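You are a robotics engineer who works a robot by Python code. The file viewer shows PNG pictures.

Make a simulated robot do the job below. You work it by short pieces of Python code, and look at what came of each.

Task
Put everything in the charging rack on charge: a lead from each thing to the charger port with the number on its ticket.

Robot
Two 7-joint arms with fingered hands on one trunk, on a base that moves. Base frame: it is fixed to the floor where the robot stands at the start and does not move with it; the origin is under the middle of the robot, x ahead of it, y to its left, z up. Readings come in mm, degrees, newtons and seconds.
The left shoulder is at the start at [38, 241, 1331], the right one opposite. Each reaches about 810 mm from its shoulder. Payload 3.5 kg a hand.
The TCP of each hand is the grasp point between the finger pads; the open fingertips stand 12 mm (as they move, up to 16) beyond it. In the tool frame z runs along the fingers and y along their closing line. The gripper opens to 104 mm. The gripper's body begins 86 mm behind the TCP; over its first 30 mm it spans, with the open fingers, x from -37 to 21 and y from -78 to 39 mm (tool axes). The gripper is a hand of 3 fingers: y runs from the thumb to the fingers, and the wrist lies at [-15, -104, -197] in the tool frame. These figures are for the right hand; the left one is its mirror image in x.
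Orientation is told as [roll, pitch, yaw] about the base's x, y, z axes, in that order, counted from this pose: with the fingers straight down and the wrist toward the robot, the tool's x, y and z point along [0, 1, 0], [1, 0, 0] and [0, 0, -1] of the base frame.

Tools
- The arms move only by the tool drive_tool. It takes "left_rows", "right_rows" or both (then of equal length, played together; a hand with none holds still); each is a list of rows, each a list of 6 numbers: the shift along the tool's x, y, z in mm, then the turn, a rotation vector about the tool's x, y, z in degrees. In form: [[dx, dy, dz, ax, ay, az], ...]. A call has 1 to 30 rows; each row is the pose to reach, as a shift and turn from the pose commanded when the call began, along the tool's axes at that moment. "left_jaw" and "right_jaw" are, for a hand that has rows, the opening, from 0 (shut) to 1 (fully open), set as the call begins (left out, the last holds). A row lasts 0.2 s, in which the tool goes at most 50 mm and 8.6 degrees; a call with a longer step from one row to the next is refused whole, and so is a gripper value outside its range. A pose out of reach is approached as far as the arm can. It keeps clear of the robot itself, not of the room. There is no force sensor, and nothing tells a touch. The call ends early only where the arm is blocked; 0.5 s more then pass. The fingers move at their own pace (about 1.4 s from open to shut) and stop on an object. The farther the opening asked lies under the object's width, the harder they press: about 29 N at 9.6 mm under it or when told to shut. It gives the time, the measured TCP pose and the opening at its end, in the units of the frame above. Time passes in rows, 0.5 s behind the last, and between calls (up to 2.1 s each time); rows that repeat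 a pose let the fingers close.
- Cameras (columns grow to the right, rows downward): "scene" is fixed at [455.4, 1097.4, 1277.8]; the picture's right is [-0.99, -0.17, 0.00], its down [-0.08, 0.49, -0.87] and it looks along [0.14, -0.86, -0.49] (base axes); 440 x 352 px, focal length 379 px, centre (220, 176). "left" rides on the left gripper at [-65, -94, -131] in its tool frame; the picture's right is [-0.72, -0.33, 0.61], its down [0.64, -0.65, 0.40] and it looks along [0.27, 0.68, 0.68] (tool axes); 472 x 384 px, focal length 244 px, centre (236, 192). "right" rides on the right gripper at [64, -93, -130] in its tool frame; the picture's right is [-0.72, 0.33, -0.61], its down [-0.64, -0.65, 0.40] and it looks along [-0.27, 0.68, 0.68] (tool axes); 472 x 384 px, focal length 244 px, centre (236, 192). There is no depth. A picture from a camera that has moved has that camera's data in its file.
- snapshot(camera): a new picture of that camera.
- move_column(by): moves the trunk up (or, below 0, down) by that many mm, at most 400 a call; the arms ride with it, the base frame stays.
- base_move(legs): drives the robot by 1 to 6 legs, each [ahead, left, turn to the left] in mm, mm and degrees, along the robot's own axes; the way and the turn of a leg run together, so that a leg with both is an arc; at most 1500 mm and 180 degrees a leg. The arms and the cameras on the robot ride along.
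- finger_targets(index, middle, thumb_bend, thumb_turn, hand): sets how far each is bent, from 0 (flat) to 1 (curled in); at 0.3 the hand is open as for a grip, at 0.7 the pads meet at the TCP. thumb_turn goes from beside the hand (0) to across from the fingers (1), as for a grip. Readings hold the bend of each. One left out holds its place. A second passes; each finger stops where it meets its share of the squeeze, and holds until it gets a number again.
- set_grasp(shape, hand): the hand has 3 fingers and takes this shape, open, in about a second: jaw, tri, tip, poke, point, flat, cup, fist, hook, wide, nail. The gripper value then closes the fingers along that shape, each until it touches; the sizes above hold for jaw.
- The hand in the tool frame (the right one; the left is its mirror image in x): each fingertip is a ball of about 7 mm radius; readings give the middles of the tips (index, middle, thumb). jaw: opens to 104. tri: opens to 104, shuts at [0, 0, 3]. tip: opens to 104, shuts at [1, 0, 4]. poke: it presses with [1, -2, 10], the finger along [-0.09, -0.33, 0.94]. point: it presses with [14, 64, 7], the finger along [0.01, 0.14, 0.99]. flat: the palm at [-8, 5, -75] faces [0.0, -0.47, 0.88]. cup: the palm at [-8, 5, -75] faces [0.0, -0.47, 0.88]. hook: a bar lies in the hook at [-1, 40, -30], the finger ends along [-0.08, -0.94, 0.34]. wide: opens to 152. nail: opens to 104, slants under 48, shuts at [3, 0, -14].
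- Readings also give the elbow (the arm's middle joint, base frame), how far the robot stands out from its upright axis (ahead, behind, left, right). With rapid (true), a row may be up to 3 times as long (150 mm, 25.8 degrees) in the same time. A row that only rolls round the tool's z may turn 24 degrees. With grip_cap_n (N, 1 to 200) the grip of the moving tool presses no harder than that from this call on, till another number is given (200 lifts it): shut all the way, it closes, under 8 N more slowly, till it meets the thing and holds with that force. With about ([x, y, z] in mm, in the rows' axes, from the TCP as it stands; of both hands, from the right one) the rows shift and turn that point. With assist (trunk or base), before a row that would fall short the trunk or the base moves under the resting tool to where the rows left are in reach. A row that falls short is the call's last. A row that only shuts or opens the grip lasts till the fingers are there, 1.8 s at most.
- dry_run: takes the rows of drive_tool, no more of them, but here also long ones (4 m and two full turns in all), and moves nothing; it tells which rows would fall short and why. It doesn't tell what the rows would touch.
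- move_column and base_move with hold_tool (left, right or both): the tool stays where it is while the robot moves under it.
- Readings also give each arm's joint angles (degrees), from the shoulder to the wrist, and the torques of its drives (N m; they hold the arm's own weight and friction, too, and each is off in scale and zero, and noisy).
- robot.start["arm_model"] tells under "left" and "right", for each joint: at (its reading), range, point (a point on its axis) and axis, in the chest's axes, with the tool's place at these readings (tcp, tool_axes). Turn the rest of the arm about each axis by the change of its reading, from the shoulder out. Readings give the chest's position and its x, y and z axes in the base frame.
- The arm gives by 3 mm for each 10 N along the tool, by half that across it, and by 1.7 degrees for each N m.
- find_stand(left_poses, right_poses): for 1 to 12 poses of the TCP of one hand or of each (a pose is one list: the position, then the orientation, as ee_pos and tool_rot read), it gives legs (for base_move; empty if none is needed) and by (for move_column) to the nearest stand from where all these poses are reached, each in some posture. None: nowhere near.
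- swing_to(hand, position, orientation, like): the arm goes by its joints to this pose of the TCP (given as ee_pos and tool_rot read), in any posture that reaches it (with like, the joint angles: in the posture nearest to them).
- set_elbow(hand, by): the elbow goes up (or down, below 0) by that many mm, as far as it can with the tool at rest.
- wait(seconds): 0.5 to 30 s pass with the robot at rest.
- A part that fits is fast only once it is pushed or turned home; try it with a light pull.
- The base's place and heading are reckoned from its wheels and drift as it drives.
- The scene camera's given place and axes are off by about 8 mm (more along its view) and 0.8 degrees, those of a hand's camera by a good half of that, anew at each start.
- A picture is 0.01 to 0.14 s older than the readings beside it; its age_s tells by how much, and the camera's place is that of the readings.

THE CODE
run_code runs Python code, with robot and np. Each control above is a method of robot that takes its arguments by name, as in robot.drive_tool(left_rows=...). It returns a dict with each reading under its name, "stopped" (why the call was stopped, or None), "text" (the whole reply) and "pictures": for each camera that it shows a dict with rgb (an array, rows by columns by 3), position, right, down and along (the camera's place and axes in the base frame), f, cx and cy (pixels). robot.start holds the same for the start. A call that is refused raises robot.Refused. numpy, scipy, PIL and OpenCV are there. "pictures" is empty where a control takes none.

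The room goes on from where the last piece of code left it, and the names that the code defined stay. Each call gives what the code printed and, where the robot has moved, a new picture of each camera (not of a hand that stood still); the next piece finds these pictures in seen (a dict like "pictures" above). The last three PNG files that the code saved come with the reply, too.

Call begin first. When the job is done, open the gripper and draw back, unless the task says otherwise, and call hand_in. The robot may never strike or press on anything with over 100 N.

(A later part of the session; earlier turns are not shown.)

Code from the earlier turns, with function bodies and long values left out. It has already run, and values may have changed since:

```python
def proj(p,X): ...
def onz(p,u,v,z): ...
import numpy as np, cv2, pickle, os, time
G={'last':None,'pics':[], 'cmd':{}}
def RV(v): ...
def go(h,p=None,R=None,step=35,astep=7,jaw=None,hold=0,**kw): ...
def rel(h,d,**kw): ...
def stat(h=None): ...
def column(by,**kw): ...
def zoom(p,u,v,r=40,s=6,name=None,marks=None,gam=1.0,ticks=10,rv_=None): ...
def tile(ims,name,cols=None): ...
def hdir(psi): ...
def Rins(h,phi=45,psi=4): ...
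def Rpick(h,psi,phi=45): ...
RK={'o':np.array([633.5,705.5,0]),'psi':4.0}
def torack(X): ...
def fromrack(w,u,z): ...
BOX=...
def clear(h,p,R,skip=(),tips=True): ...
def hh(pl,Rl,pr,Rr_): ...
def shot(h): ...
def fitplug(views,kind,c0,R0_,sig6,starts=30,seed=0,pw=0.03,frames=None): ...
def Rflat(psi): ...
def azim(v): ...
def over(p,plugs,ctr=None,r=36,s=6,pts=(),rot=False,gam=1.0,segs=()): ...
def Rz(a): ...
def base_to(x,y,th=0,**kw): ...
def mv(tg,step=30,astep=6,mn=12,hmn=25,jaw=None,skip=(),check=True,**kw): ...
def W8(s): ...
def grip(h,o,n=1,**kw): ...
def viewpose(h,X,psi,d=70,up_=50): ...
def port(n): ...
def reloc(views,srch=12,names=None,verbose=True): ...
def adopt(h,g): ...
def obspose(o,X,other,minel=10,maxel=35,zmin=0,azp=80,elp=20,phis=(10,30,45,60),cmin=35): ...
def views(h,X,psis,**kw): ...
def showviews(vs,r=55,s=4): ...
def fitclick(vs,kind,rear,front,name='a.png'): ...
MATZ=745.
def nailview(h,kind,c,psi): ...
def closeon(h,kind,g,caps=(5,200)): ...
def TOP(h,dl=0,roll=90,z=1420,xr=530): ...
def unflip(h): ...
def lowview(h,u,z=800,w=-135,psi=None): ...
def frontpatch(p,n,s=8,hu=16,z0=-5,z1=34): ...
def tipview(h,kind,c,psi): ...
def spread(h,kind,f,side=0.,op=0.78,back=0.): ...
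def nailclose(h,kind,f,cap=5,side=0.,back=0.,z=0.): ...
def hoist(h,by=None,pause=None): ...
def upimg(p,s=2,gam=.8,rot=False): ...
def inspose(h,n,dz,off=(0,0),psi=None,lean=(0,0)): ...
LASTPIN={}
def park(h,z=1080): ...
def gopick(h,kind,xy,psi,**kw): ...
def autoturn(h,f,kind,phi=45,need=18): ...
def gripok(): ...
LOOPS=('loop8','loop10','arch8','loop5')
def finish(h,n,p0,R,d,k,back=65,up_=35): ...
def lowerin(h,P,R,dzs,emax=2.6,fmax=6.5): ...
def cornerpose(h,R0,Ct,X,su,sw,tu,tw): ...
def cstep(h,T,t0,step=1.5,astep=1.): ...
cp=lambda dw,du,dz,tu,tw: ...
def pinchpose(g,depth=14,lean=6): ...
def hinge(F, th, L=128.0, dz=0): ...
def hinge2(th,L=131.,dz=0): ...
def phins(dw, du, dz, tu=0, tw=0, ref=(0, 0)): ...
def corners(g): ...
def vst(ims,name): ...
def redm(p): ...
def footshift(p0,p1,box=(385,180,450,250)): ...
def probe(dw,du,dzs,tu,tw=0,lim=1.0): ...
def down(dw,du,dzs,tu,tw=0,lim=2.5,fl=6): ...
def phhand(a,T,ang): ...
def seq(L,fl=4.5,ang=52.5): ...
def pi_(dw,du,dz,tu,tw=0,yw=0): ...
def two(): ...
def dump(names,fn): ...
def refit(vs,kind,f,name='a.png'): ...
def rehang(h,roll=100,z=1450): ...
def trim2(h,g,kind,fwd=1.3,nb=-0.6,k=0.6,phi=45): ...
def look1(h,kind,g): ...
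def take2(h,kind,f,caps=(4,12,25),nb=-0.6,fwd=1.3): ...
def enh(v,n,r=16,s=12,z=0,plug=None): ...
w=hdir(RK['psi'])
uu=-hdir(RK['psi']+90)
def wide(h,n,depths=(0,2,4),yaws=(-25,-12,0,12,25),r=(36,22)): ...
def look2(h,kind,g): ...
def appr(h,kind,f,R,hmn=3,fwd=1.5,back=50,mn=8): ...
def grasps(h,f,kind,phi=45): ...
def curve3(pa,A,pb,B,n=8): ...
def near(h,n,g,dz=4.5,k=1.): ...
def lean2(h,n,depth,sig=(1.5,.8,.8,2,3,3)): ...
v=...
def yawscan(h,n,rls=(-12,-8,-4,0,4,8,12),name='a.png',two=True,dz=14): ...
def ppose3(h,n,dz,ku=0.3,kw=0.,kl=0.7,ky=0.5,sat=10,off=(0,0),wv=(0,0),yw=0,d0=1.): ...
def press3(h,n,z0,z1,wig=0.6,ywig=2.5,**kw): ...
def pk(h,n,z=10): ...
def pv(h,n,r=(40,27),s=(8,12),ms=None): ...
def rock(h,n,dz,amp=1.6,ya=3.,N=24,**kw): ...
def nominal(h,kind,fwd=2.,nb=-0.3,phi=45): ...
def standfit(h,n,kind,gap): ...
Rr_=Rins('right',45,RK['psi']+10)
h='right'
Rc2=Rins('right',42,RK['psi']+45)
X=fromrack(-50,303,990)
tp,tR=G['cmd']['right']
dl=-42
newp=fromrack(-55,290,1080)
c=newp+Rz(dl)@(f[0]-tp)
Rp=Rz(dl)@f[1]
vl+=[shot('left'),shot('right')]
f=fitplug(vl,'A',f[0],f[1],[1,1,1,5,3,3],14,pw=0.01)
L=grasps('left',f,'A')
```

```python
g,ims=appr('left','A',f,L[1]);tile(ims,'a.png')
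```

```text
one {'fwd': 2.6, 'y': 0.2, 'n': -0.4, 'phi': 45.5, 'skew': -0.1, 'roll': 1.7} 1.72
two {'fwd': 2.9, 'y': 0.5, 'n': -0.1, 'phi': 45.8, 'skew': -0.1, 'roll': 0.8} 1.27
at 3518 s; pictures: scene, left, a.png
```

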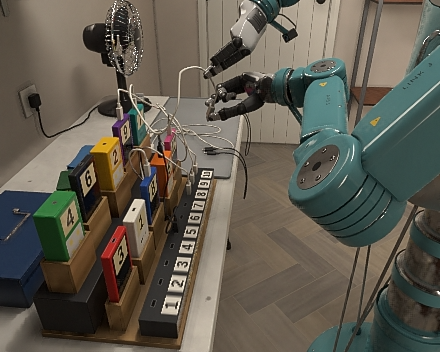

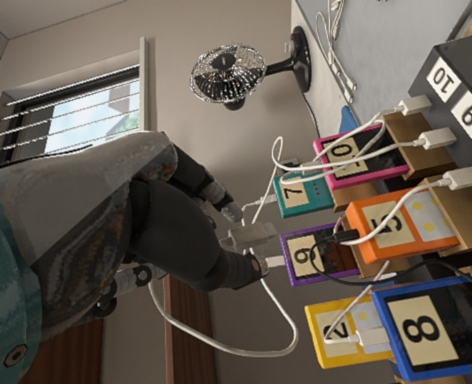

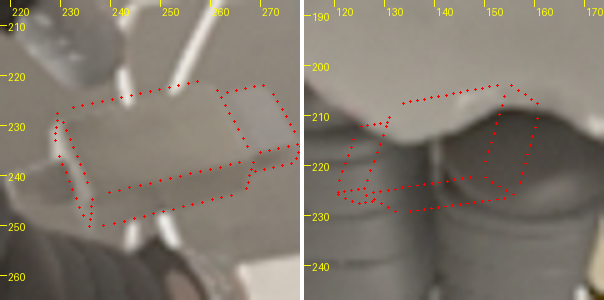

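```python
h='left';o='right';n='p7'
trim2(h,g,'A',2.0,-0.2,k=.3);I=closeon(h,'A',g,(4,12,25));gripok();I.save('b.png')
grip(o,0.4,grip_cap_n=200);p,R=G['cmd'][o]
mv({o:[(p+[0,0,45]-25*hdir(RK['psi']),R),(fromrack(-70,430,1130),Rr_)]},step=14,skip=LOOPS,hmn=10);grip(o,0.06)
LASTPIN.clear();ps=inspose(h,n,4)
ob=obspose(o,port(n),ps,minel=18,maxel=42,azp=55,elp=26,cmin=22);ob=(ob[0]+12*uu,ob[1])
mv({h:(fromrack(-60,270,950),ps[1]),o:(ob[0]-45*w+[0,0,70],ob[1])},step=12,skip=LOOPS,hmn=15)
mv({o:ob},step=14,mn=0,skip=LOOPS,hmn=15)
mv({h:[(ps[0]-30*w+[0,0,80],ps[1]),(ps[0]+[0,0,20],ps[1])]},step=10,mn=0,skip=LOOPS,hmn=20)
mv({h:inspose(h,n,8)},step=4,check=False);W8(.5);g=yawscan(h,n)
```

```text
left {'fwd': 1.3, 'y': 0.7, 'n': -0.2, 'phi': 45.4, 'skew': -0.1, 'roll': 1.4} 1.76
9.4 [[-1.6, 12.8, 4.0], [8.6, -2.8, -58.6], [0.1, -12.1, 3.2]]
left [-1.6, 12.8, 4.0] [0.1, -12.1, 3.2]
obs [624.8  349.03 925.39] el,az,D,clr,hh,los,phi,dps [25, 51, 320, 25, 55, 12, 30, 0]
no pin in right
-12 [-1.4 -0.2  7.5] lean -0.3 -1.6 yaw 11.8 1.81
-8 [-1.3 -0.1  7.5] lean -0.4 -0.9 yaw 7.9 1.9
-4 [-1.4  0.   7.5] lean -0.4 -0.3 yaw 4.0 1.95
0 [-1.5  0.   7.5] lean -0.7 0.2 yaw 0.0 1.97
4 [-1.7  0.1  7.5] lean -1.2 0.6 yaw -4.0 1.93
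8 [-1.7  0.2  7.5] lean -1.1 1.1 yaw -7.9 1.87
12 [-2.   0.1  7.5] lean -1.7 1.1 yaw -11.8 1.81
=> tip [-1.5  0.   7.5] yaw 0.8 [[-1.4, 12.7, 3.9], [-0.4, -12.5, 3.1]] [[-0.4, 0.1, -0.8], [0.0]]
at 3538 s; pictures: scene, right, left, b.png, a.png
```

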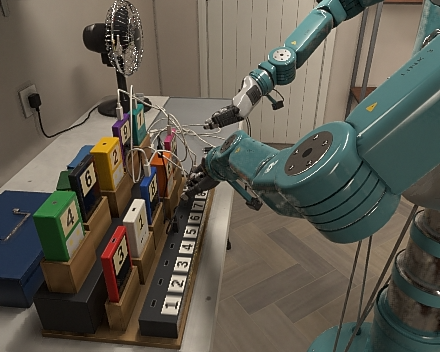

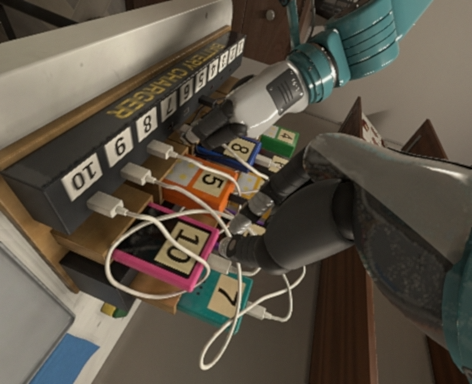

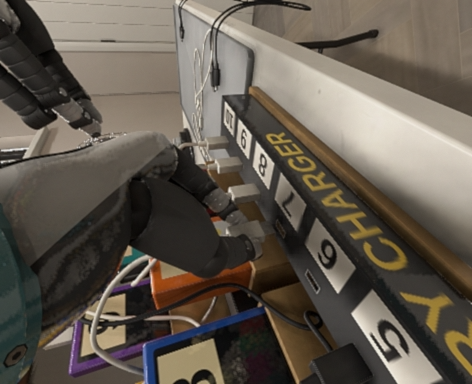

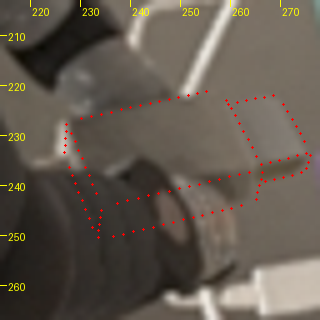

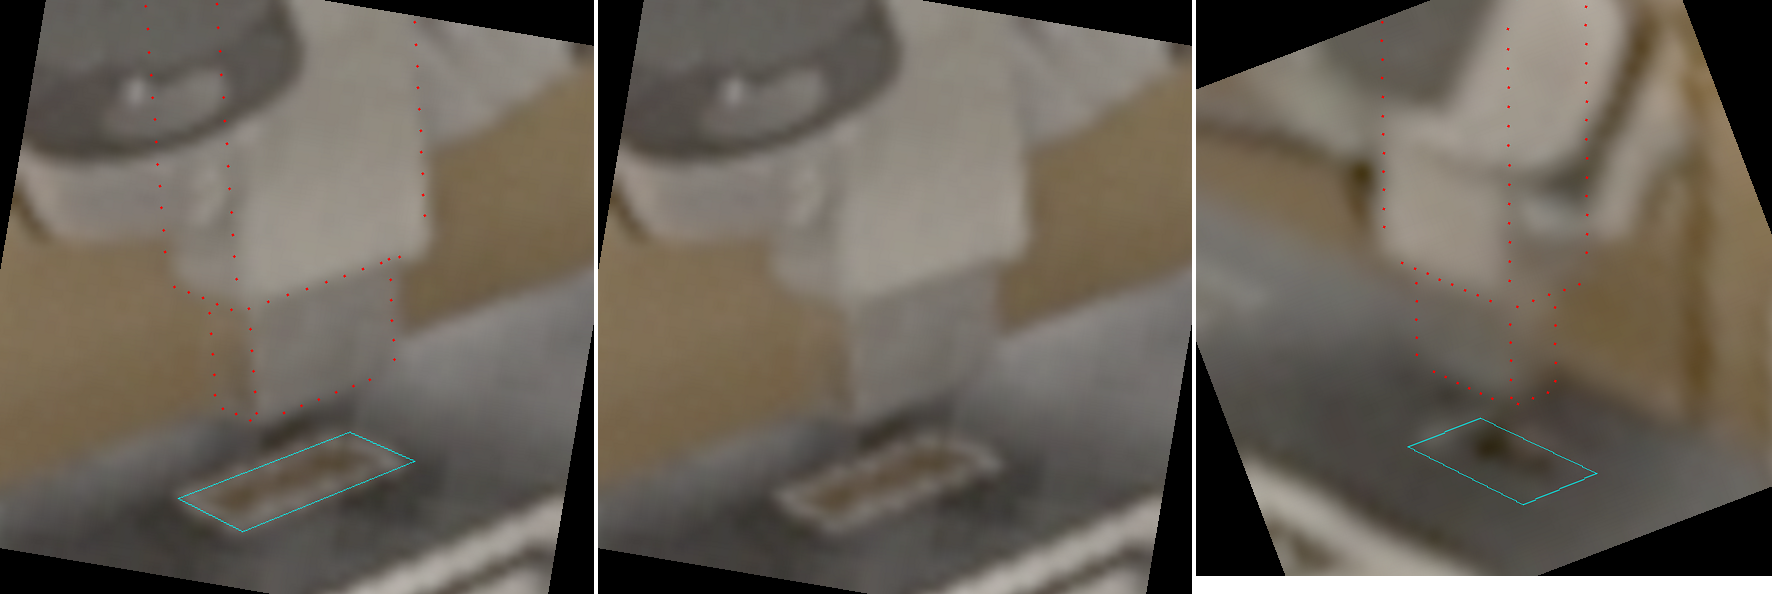

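```python
g=(g[0]-0.2*w-0.2*uu,g[1]);adopt(h,g);mv({h:inspose(h,n,5.5)},step=2,check=False);W8(.5);g=yawscan(h,n,rls=(-4,0,4))
```

```text
-4 [-0.6  0.   5.6] lean 0.4 0.3 yaw 3.9 1.86
0 [-0.7 -0.1  5.6] lean 0.5 0.4 yaw -0.1 1.86
4 [-0.7  0.1  5.5] lean 0.1 1.0 yaw -4.1 1.84
=> tip [-0.7 -0.   5.6] yaw 0.5 [[-1.4, 12.7, 3.9], [-0.4, -12.5, 3.1]] [[-0.3, 0.1, -0.7], [-1.1, 0.2, -0.7]]
at 3539 s; pictures: scene, a.png
```

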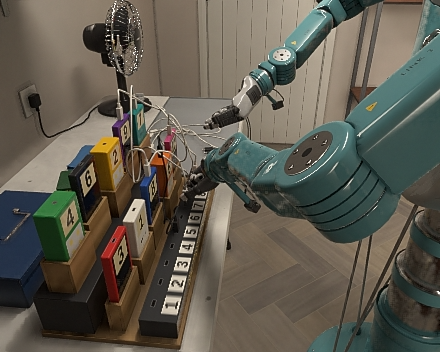

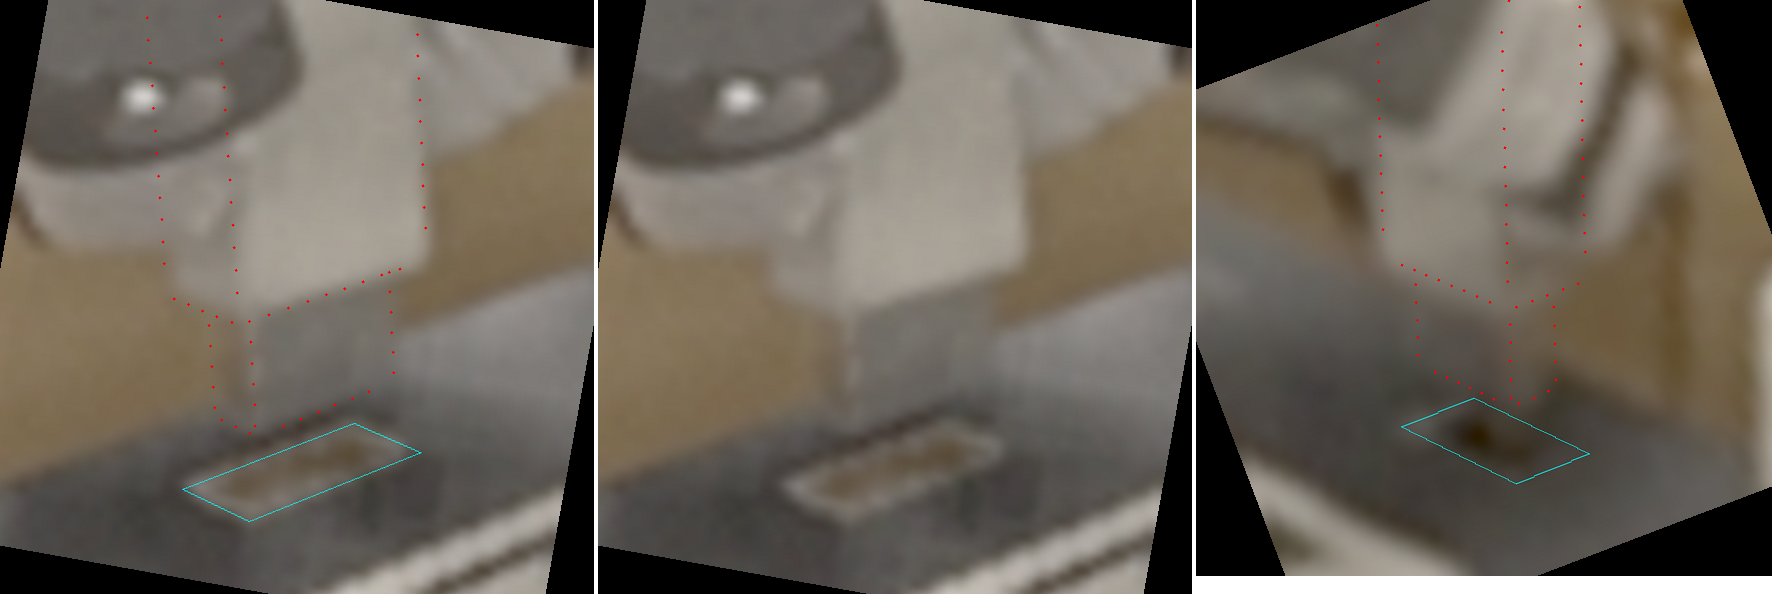

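```python
adopt(h,g);kw_=dict(ku=0.25,kl=0.6,ky=0.4,sat=9,d0=2.5)
press3(h,n,1.5,-6.5,ywig=2.5,wig=0.8,**kw_);vs=pv(h,n,ms=['p6','p7'])
```

```text
dz -6.5 err [ 0.4 -1.4  1.6] F [-1.  1.  7.] [[-0.4, 12.3, 4.2], [0.3, -12.3, 3.4]]
at 3545 s; pictures: scene, left, a.png
```

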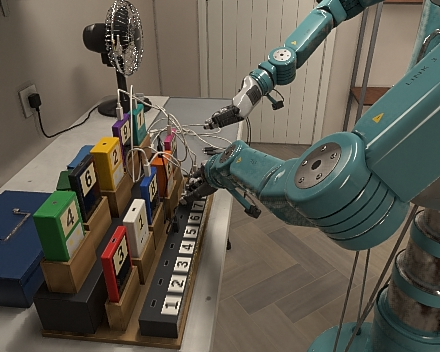

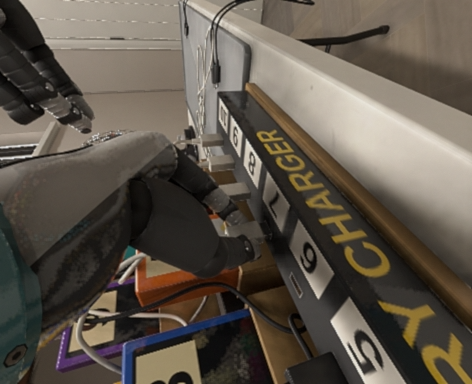

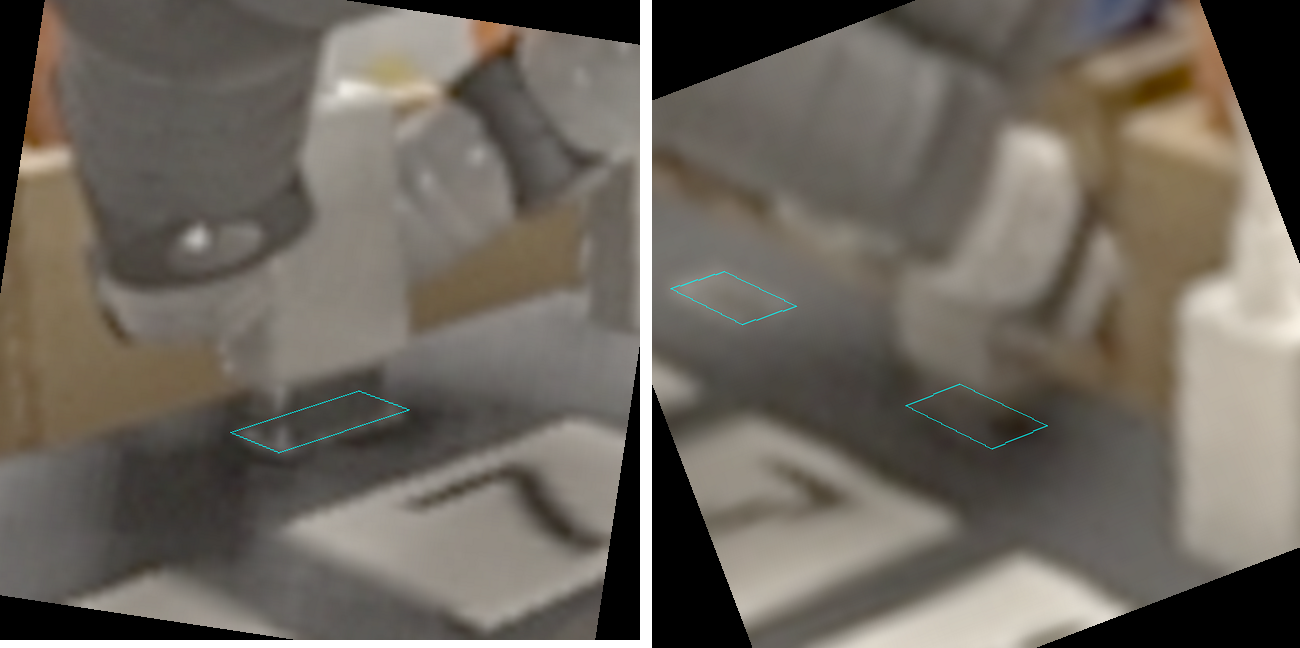

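```python
press3(h,n,-6.5,-11,ywig=2,wig=1.0,**kw_);press3(h,n,-11,-15,ywig=1.5,wig=1.0,**kw_);vs=pv(h,n,ms=['p6','p7'])
```

```text
dz -11 err [ 1.8 -0.1  5.1] F [-1.  1. 10.] [[-0.4, 12.3, 4.2], [-0.3, -12.3, 3.0]]
dz -15 err [ 0.7 -0.9  4.5] F [-0.  1. 11.] [[-0.4, 12.3, 4.2], [-0.3, -12.3, 3.0]]
at 3550 s; pictures: scene, left, a.png
```

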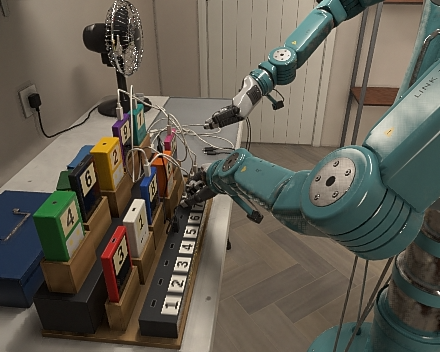

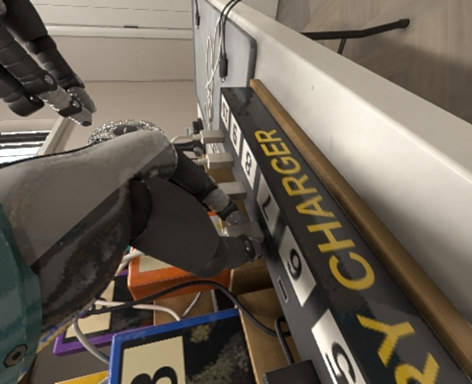

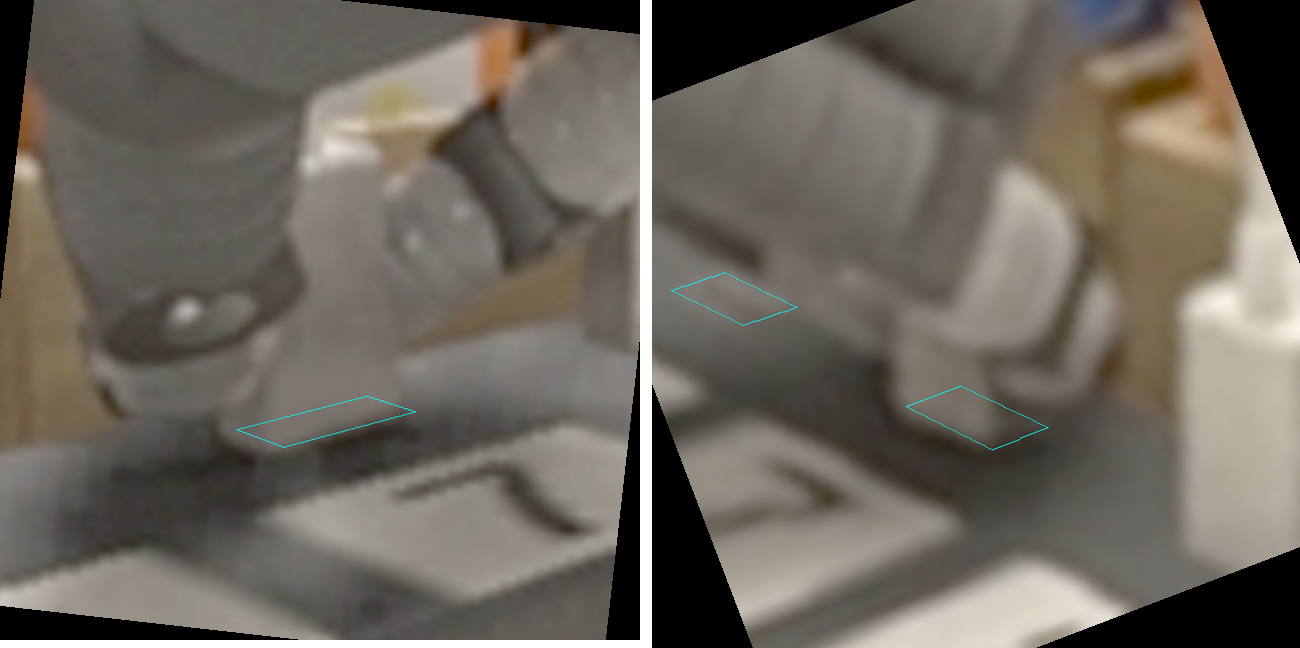

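```python
kw_.update(ku=0.12,kl=0.3,ky=0.15);press3(h,n,-15,-18,ywig=1,wig=0.7,**kw_)
p0,Rc=G['cmd'][h];ims=finish(h,n,p0,Rc,-7,'A',back=60,up_=40);BOX['p7']=([-5,267,790],[5,285,826]);tile(ims,'a.png',2)
open('/workdir/notes.txt','a').write('d7-p7 done t=3560.\n')
```

```text
dz -18 err [ 1.2 -1.4  7.3] F [-0.  2. 15.] [[-0.4, 12.3, 4.2], [0.5, -11.9, 3.2]]
unloaded [0.6 0.2 0.9]
p7 seat offset (w,u,z) [0.4 0.5 1.3] 3.35
at 3560 s; pictures: scene, left, a.png
```

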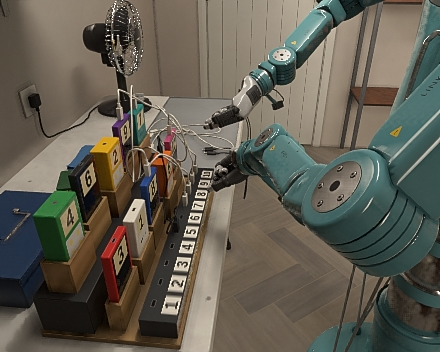

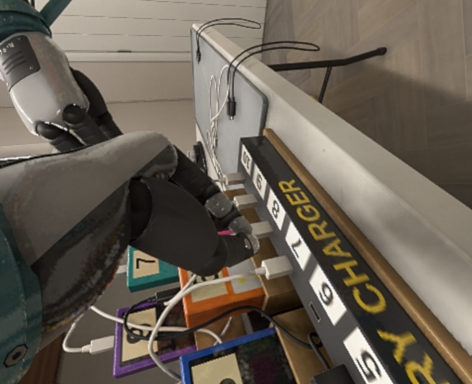

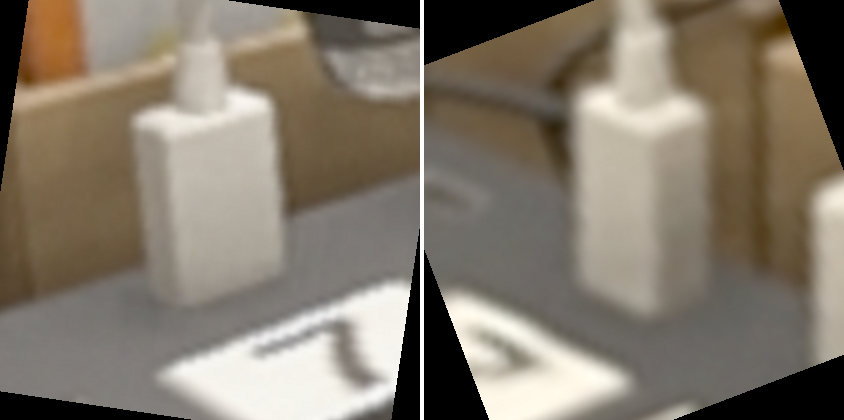

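```python
mv({'right':[(G['cmd']['right'][0]-40*w+[0,0,60],None),(fromrack(-90,520,1060),Rr_)]},step=15,skip=LOOPS)
p,R=lowview('left',255,z=803,w=-190);print(torack(p),clear('left',p,R,LOOPS))
mv({'left':[(G['cmd']['left'][0]-40*w+[0,0,20],None),(p,R)]},step=12,skip=LOOPS);v=shot('left');reloc([v],5)
tile([frontpatch(v,m) for m in ('p5','p7','p8','p9','p10')],'a.png',5);upimg(v,2,rot=True).save('b.png')
```

```text
[-14.19 255.68 843.86] (10.4, 'p7', 11)
Traceback (most recent call last):
  File "code502", line 3, in <module>
    mv({'left':[(G['cmd']['left'][0]-40*w+[0,0,20],None),(p,R)]},step=12,skip=LOOPS);v=shot('left');reloc([v],5)
    ~~^^^^^^^^^^^^^^^^^^^^^^^^^^^^^^^^^^^^^^^^^^^^^^^^^^^^^^^^^^^^^^^^^^^^^^^^^^^^^^
Exception: clearance left (10.4, 'p7', 11)
at 3563 s; pictures: scene, right
```

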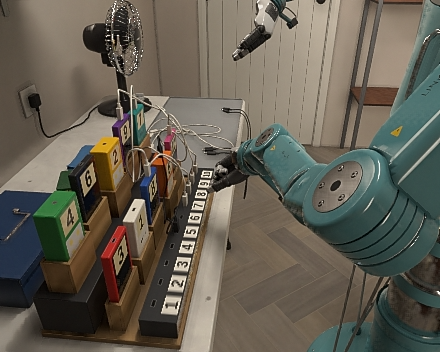

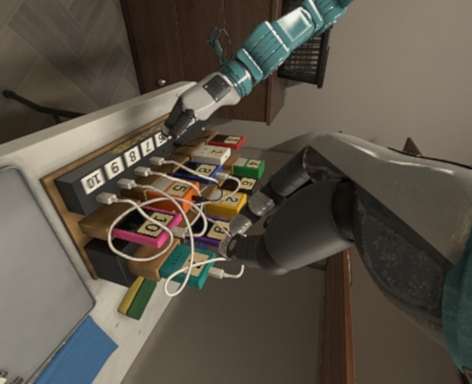

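```python
p,R=lowview('left',260,z=800,w=-232);print(torack(p),clear('left',p,R,LOOPS))
mv({'left':[(G['cmd']['left'][0]-20*w+[0,0,10],None),(p,R)]},step=12,skip=LOOPS);v=shot('left')
tile([frontpatch(v,m) for m in ('p5','p7','p8','p9','p10')],'a.png',5);upimg(v,2,rot=True).save('b.png')
```

```text
[-56.19 260.68 840.86] (37.0, 'p7', 11)
at 3566 s; pictures: scene, left, a.png, b.png
```

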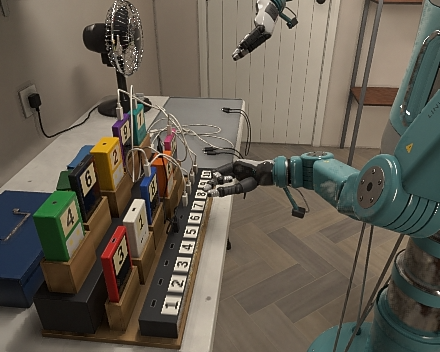

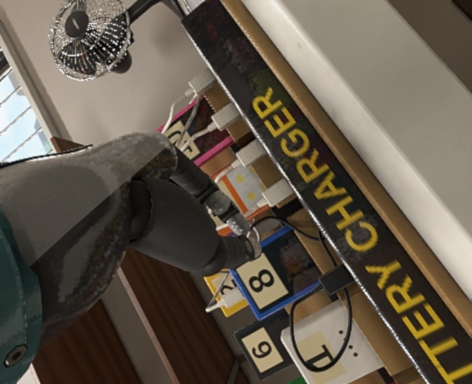

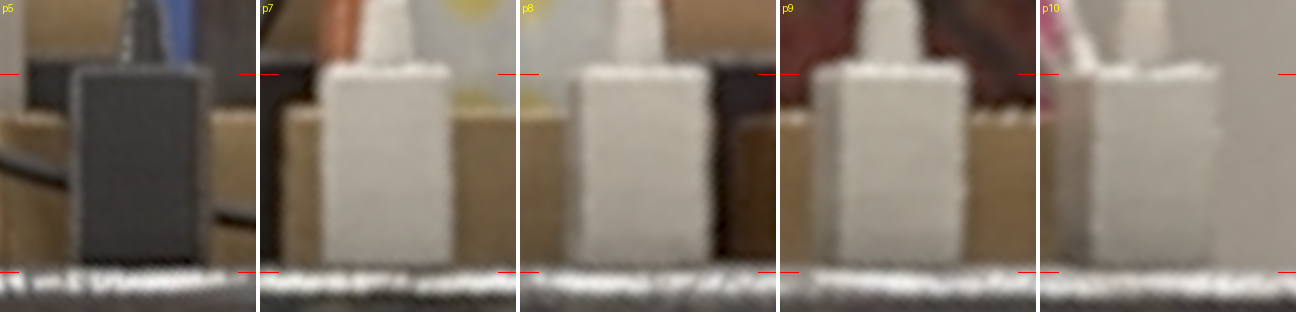

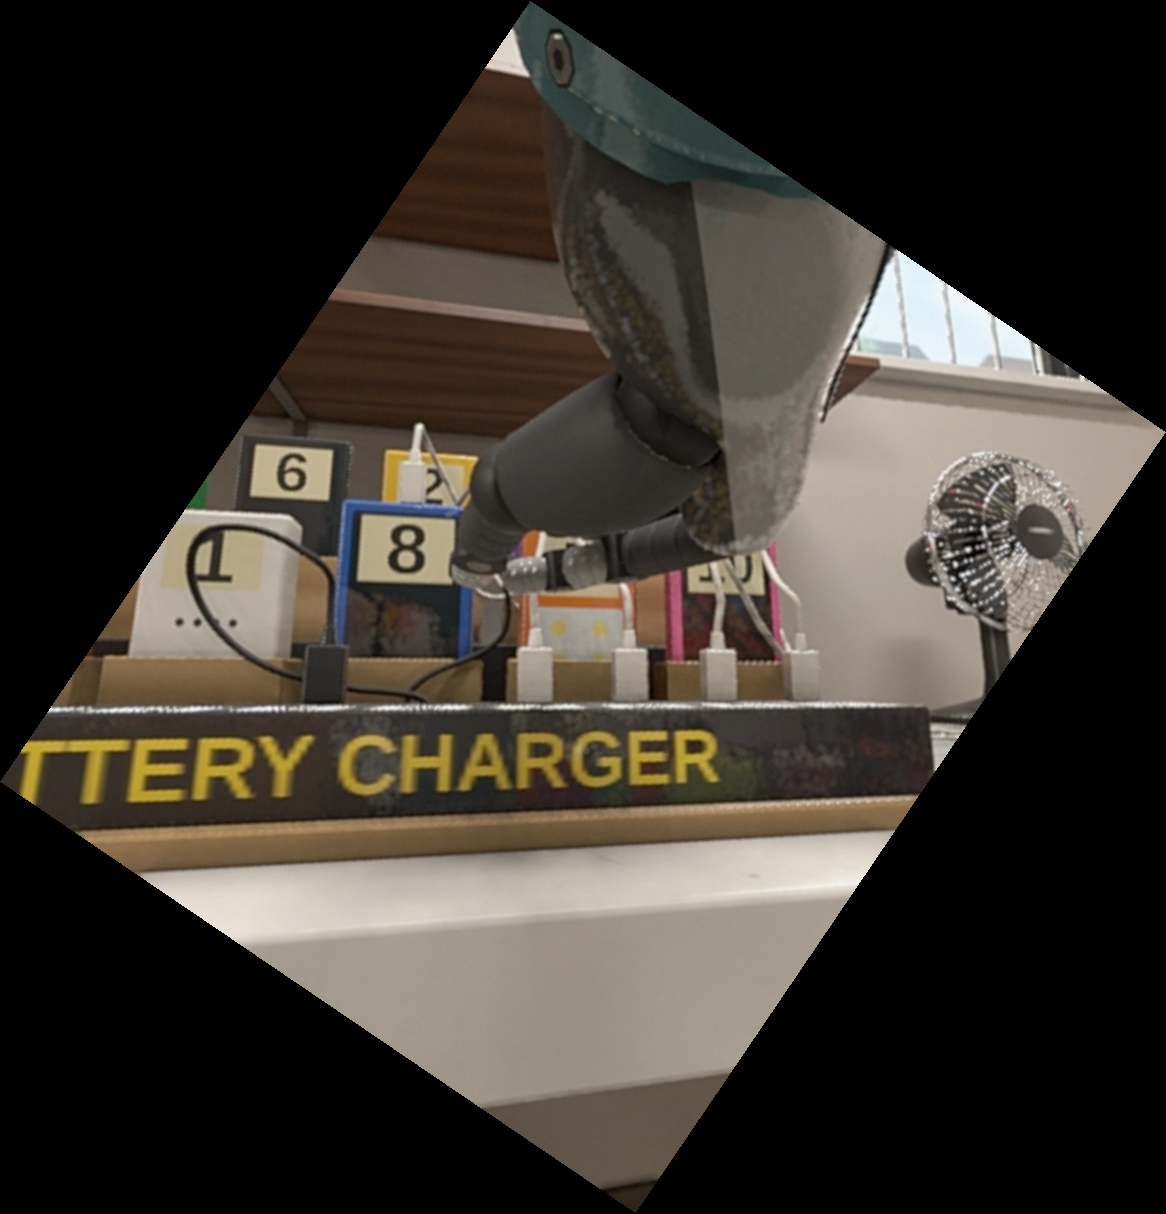

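```python
def tomat(y=60):
    b=G['last']['robot x, y, heading']
    mv({k:[(G['cmd'][k][0]+[-15,0,max(0,1080-G['cmd'][k][0][2])*.5],None),park(k,1130)] for k in ('left','right')},step=20,skip=LOOPS)
    base_to(110,min(b[1],300));base_to(190,y)
    column(1222-G['last']['chest position'][2])
tomat(130)
h='right';gopick(h,'A',(907,157),100,xs=(280,320))
f,v=tipview(h,'A',(907,157),100)
tile([over(v,[('A',f[0],f[1])],r=60,s=5,gam=.8)],'a.png');stat()
```

```text
stand (24, (280, np.float64(297.0), 0), array([ 43,   1, -19,  51,   8, -49,   6]))
Traceback (most recent call last):
  File "code504", line 7, in <module>
    h='right';gopick(h,'A',(907,157),100,xs=(280,320))
              ~~~~~~^^^^^^^^^^^^^^^^^^^^^^^^^^^^^^^^^^
Exception: dry: right hand would fall short: row 11, 12, 13, 14, 15, 16 (row 11: joint 6, 7 at its end (1 is at the shoulder); short by 8.0 mm and 5.0 degrees; another posture of the arm reaches the last pose; with assist the robot looks for a place from which the rows are in reach)
at 3575 s; pictures: scene, right, left
```

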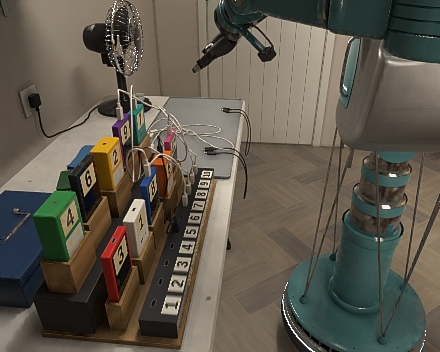

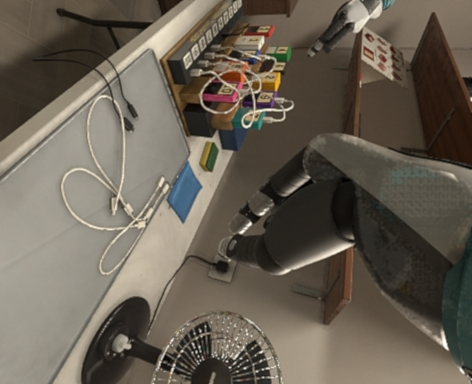

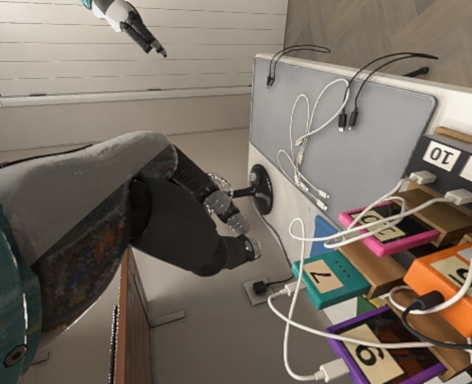

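```python
b=G['last']['robot x, y, heading']
mv({'left':park('left',1170)},step=25)
cands=[[(np.array([b[0]+520,b[1]-230,1060]),Rpick(h,150,25)),(np.array([b[0]+560,b[1]-130,1040]),Rpick(h,100,10))],
       [(np.array([b[0]+540,b[1]-250,1020]),Rpick(h,160,10)),(np.array([b[0]+580,b[1]-140,1000]),Rpick(h,100,10))]]
for c_ in cands:
    try: mv({h:c_},step=25);print('ok');break
    except Exception as e: print(e)
stat(h)
```

```text
dry: right hand would fall short: row 21, 22 (row 21: joint 5, 7 at its end (1 is at the shoulder); short by 11.0 mm and 5.0 degrees; another posture of the arm reaches the last pose; with assist the robot looks for a place from which the rows are in reach)
dry: right hand would fall short: row 19, 20 (row 19: joint 5, 7 at its end (1 is at the shoulder); short by 5.0 mm and 3.0 degrees; another posture of the arm reaches the last pose; with assist the robot looks for a place from which the rows are in reach)
right [ 628.7 -124.  1072.6] [-44.9   0.1  90.3] open 4.5 err [ 2.1  0.3 -1.2] [ 0.1  0.2 -0. ] q [103.  88. -95. 134. -88.  35. 119.]
at 3577 s; pictures: scene, left
```

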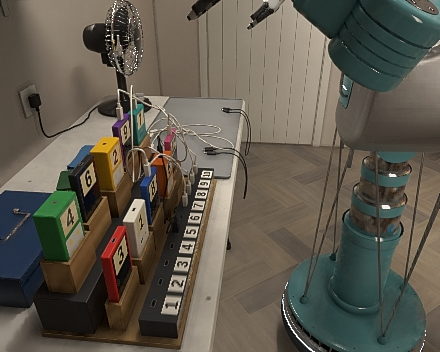

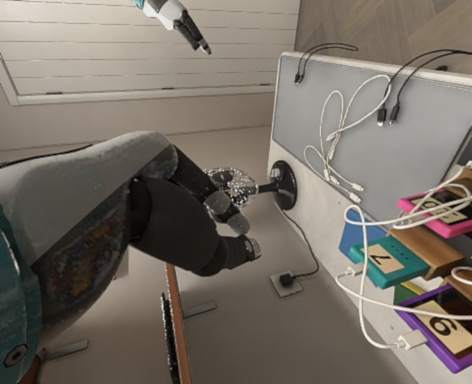

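```python
unflip('right');unflip('left')
mv({h:(np.array([b[0]+500,b[1]-130,1060]),Rpick(h,100,10))},step=25)
base_to(280,280)
f,v=tipview(h,'A',(907,157),100)
tile([over(v,[('A',f[0],f[1])],r=60,s=5,gam=.8)],'a.png');stat()
```

```text
unflip right [103.  88. -95. 134. -88.  35. 119.] [ 20.  83.  -9. 135.  90. -42. -61.]
plug [909.06 159.17 748.9 ] 103.0 1.87
left [ 722.7  540.1 1169.9] [ 45.   -0.1 -90. ] open 7.8 err [ 0.  -0.2  0.4] [0. 0. 0.] q [ 56.  78. -22. 129. 100. -60. -56.]
right [912.5 121.4 788. ] [ 0.2  0.  10.1] open 19.6 err [-0.15 -0.29 -0.23] [0.05 0.01 0.03] q [ 51.  16. -47.  60.  27. -52.  23.]
base [275.2, 276.1, -0.1] chest [319.2, 280.0, 1221.7] [0.9934, -0.0007, -0.1147] out [681.0, 240.0, 606.0, 382.0] t 3588.9
at 3589 s; pictures: scene, right, left, a.png
```

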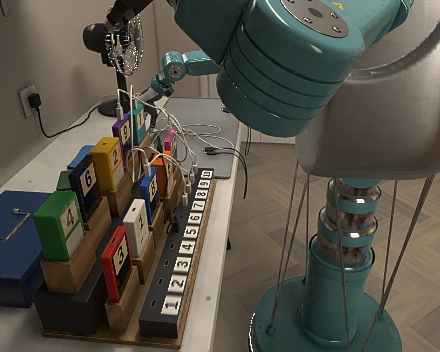

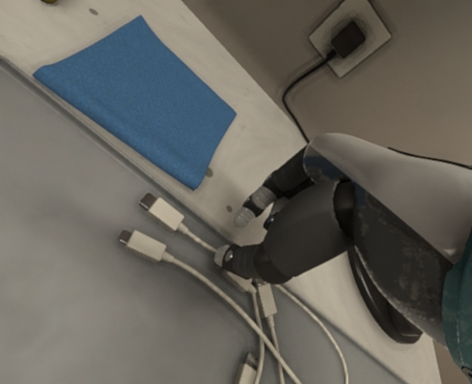

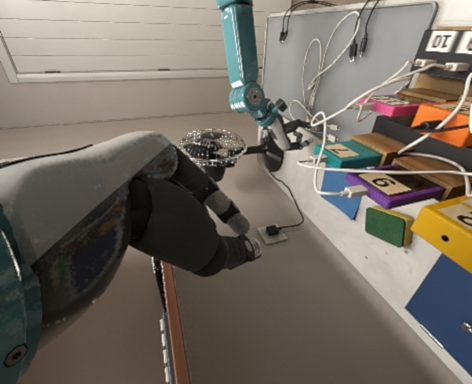

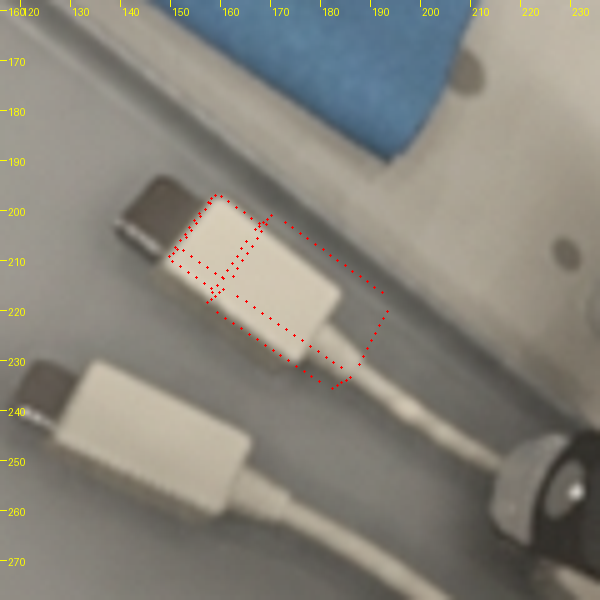

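```python
c=onz(v,167,213,MATZ+7.8);print(c);c[2]=MATZ+3.9
f=fitplug([v],'A',c,Rflat(100),[2,2,0,0,0,6],30);print(f[0],azim(f[1][:,0]),f[2]);I0=over(v,[('A',f[0],f[1])],r=40,s=5,gam=.8)
spread(h,'A',f,op=0.5)
f,v=nailview(h,'A',f[0],azim(f[1][:,0]))
tile([I0,over(v,[('A',f[0],f[1])],r=50,s=4,gam=.8)],'a.png')
```

```text
[903.79 167.77 752.8 ]
[903.49 167.4  748.9 ] 100.10591667930125 3.01
err [2.2 0.4 5.9]
plug [903.98 166.16 748.9 ] 99.0 2.78
at 3598 s; pictures: scene, right, a.png
```

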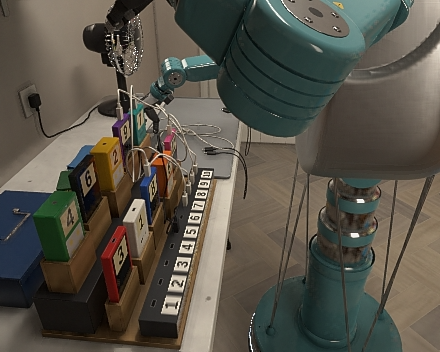

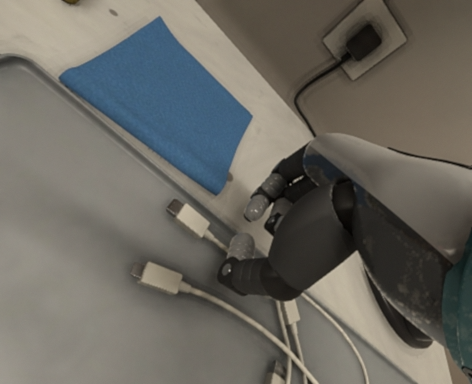

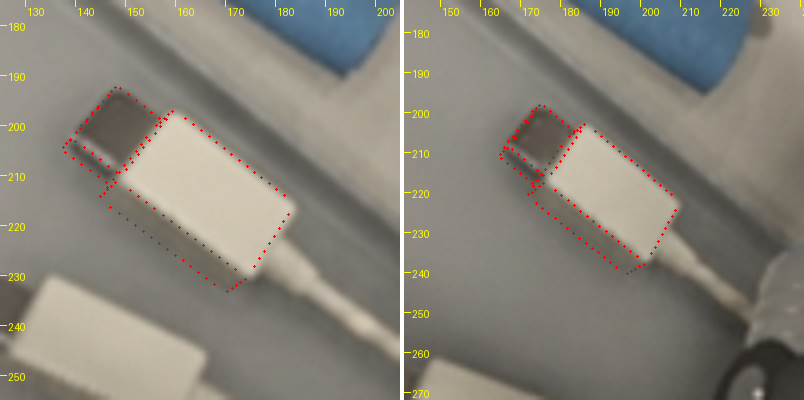

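```python
ims=nailclose(h,'A',f);tile(ims,'a.png')
```

```text
touch -1 err [1.  0.9 6. ] F [4. 1. 5.]
in hand [ 3.  -1.1 -5.6] [1.   0.06 0.05] 2.12 [[3.4, 13.1, -14.3], [3.1, -14.7, -15.7]]
at 3605 s; pictures: scene, right, a.png
```

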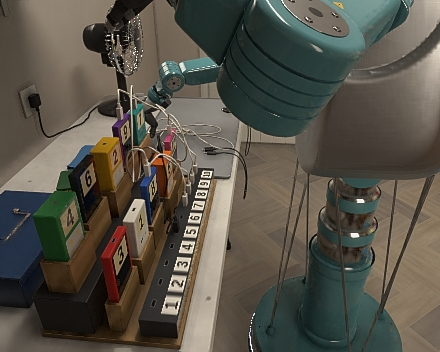

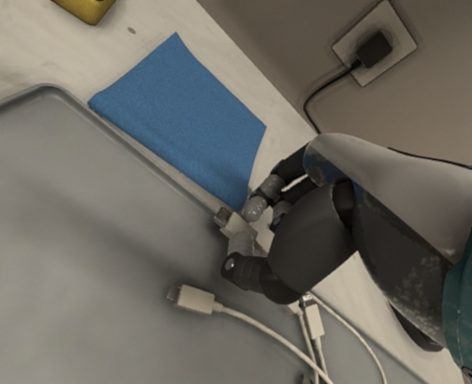

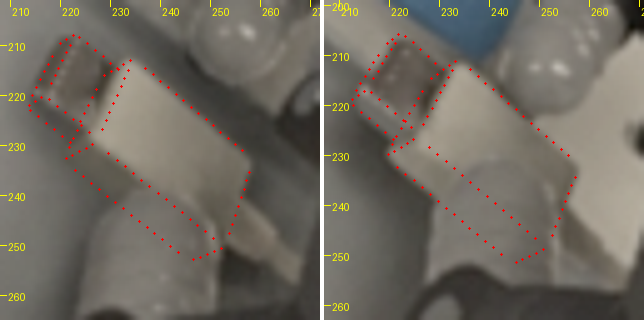

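```python
p,R=G['cmd'][h];q=np.array([880,198,p[2]]);go(h,q,R,step=6);go(h,[880,198,745.5],R,step=4);grip(h,0.26,grip_cap_n=200);rel(h,[0,0,25],step=8)
f,v=nailview(h,'A',(879.5,200),100);I0=over(v,[('A',f[0],f[1])],r=50,s=4,gam=.8);I0.save('a.png')
```

```text
plug [878.56 199.55 748.9 ] 96.6 2.74
at 3613 s; pictures: scene, right, a.png
```

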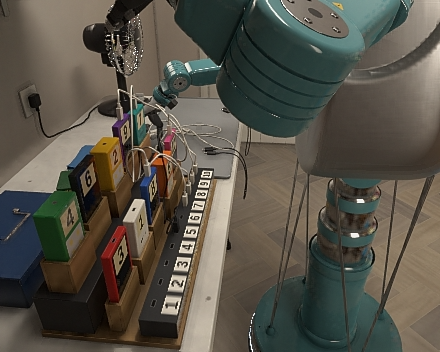

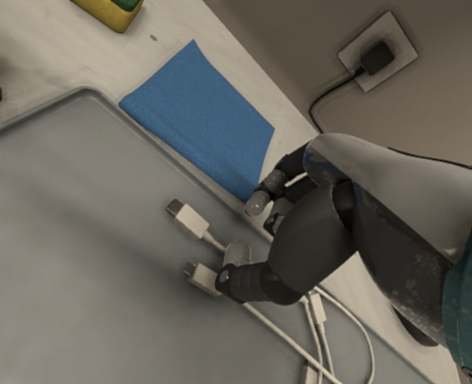

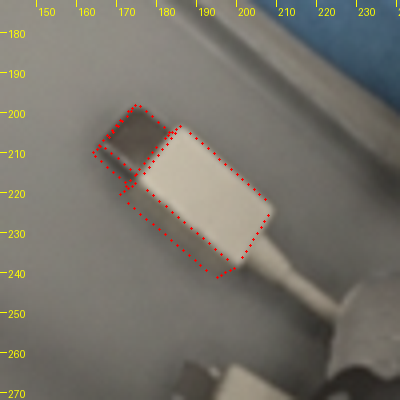

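```python
ims=nailclose(h,'A',f,back=-1.5);tile(ims,'a.png')
```

```text
touch -1 err [1.4 0.5 2.3] F [3. 0. 4.]
in hand [  0.8  -1.  -10.6] [1.   0.02 0.07] 1.95 [[3.1, 12.3, -13.6], [3.3, -15.4, -14.8]]
at 3620 s; pictures: scene, right, a.png
```

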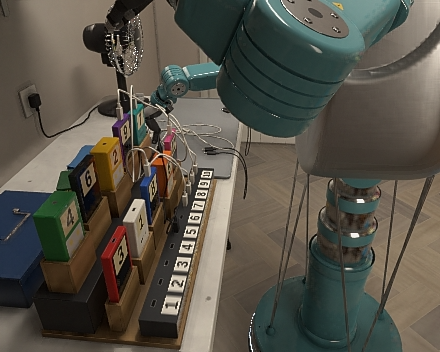

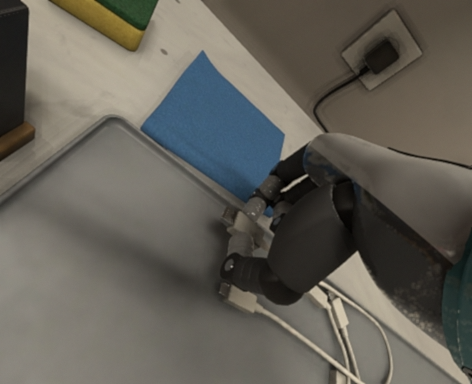

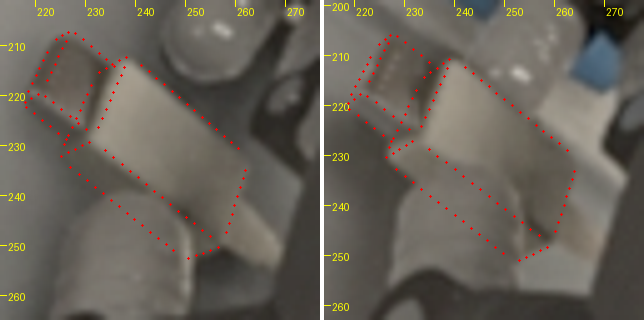

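```python
p,R=G['cmd'][h];mv({h:[(p+[0,-30,90],R),(np.array([830,90,930.]),Rpick(h,95,15))]},step=12,mn=0)
vs=hoist(h,30);vs+=views('left',TOP(h)[0]-[0,0,522],(0,),up_=55);showviews(vs,r=42,s=6)
```

```text
top open 9.6 [[4.1, 10.9, -13.2], [3.1, -14.4, -15.1]]
at 3660 s; pictures: scene, right, left, a.png
```

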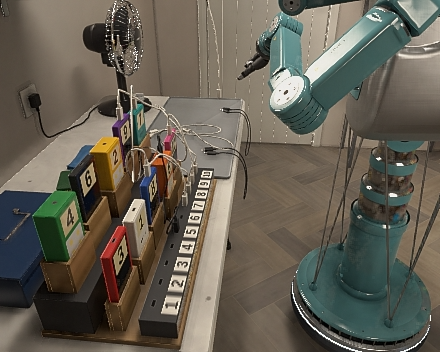

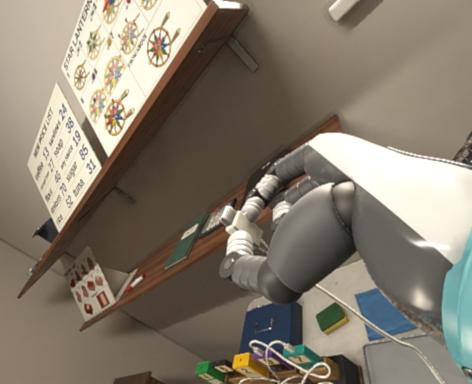

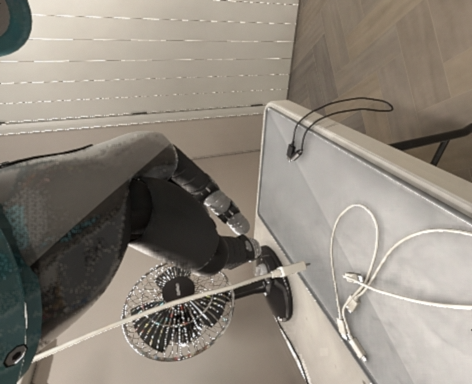

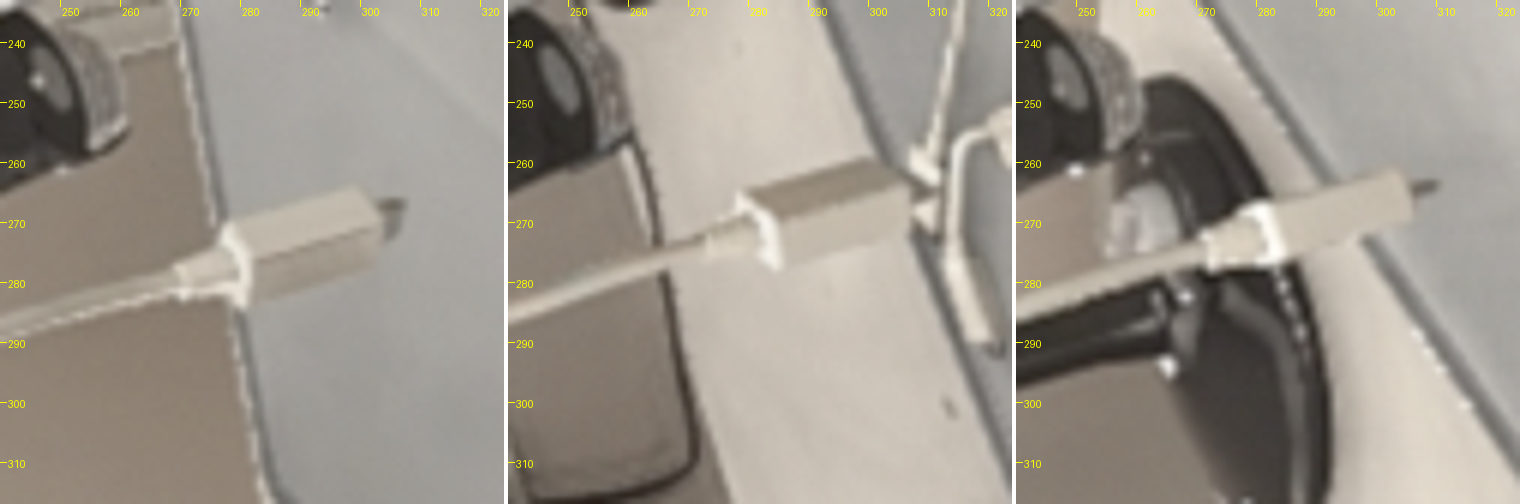

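```python
o='left';f=fitclick(vs,'C',[(279,277),(282,271),(282,271.5)],[(300.5,270.5),(304,265),(304.5,266)],name='c.png')
f,v_=autoturn(o,f,'C')
```

```text
C L 24.2 [0.7, 0.43, 1.06] [0.97, 0.41, 1.38] c [690.94  29.56 895.07] axis [ 0.  0. -1.] az 67 [1.69, 1.69, 1.72, 2.0, 2.04, 1.89] 2.07
(np.float64(14.5), -30, array([0., 0., 0.]), 23, 26, 37)
[4.59 0.48 0.45] [-28.8   -0.87  -0.22] 2.11
at 3677 s; pictures: scene, right, left, c.png, b.png
```

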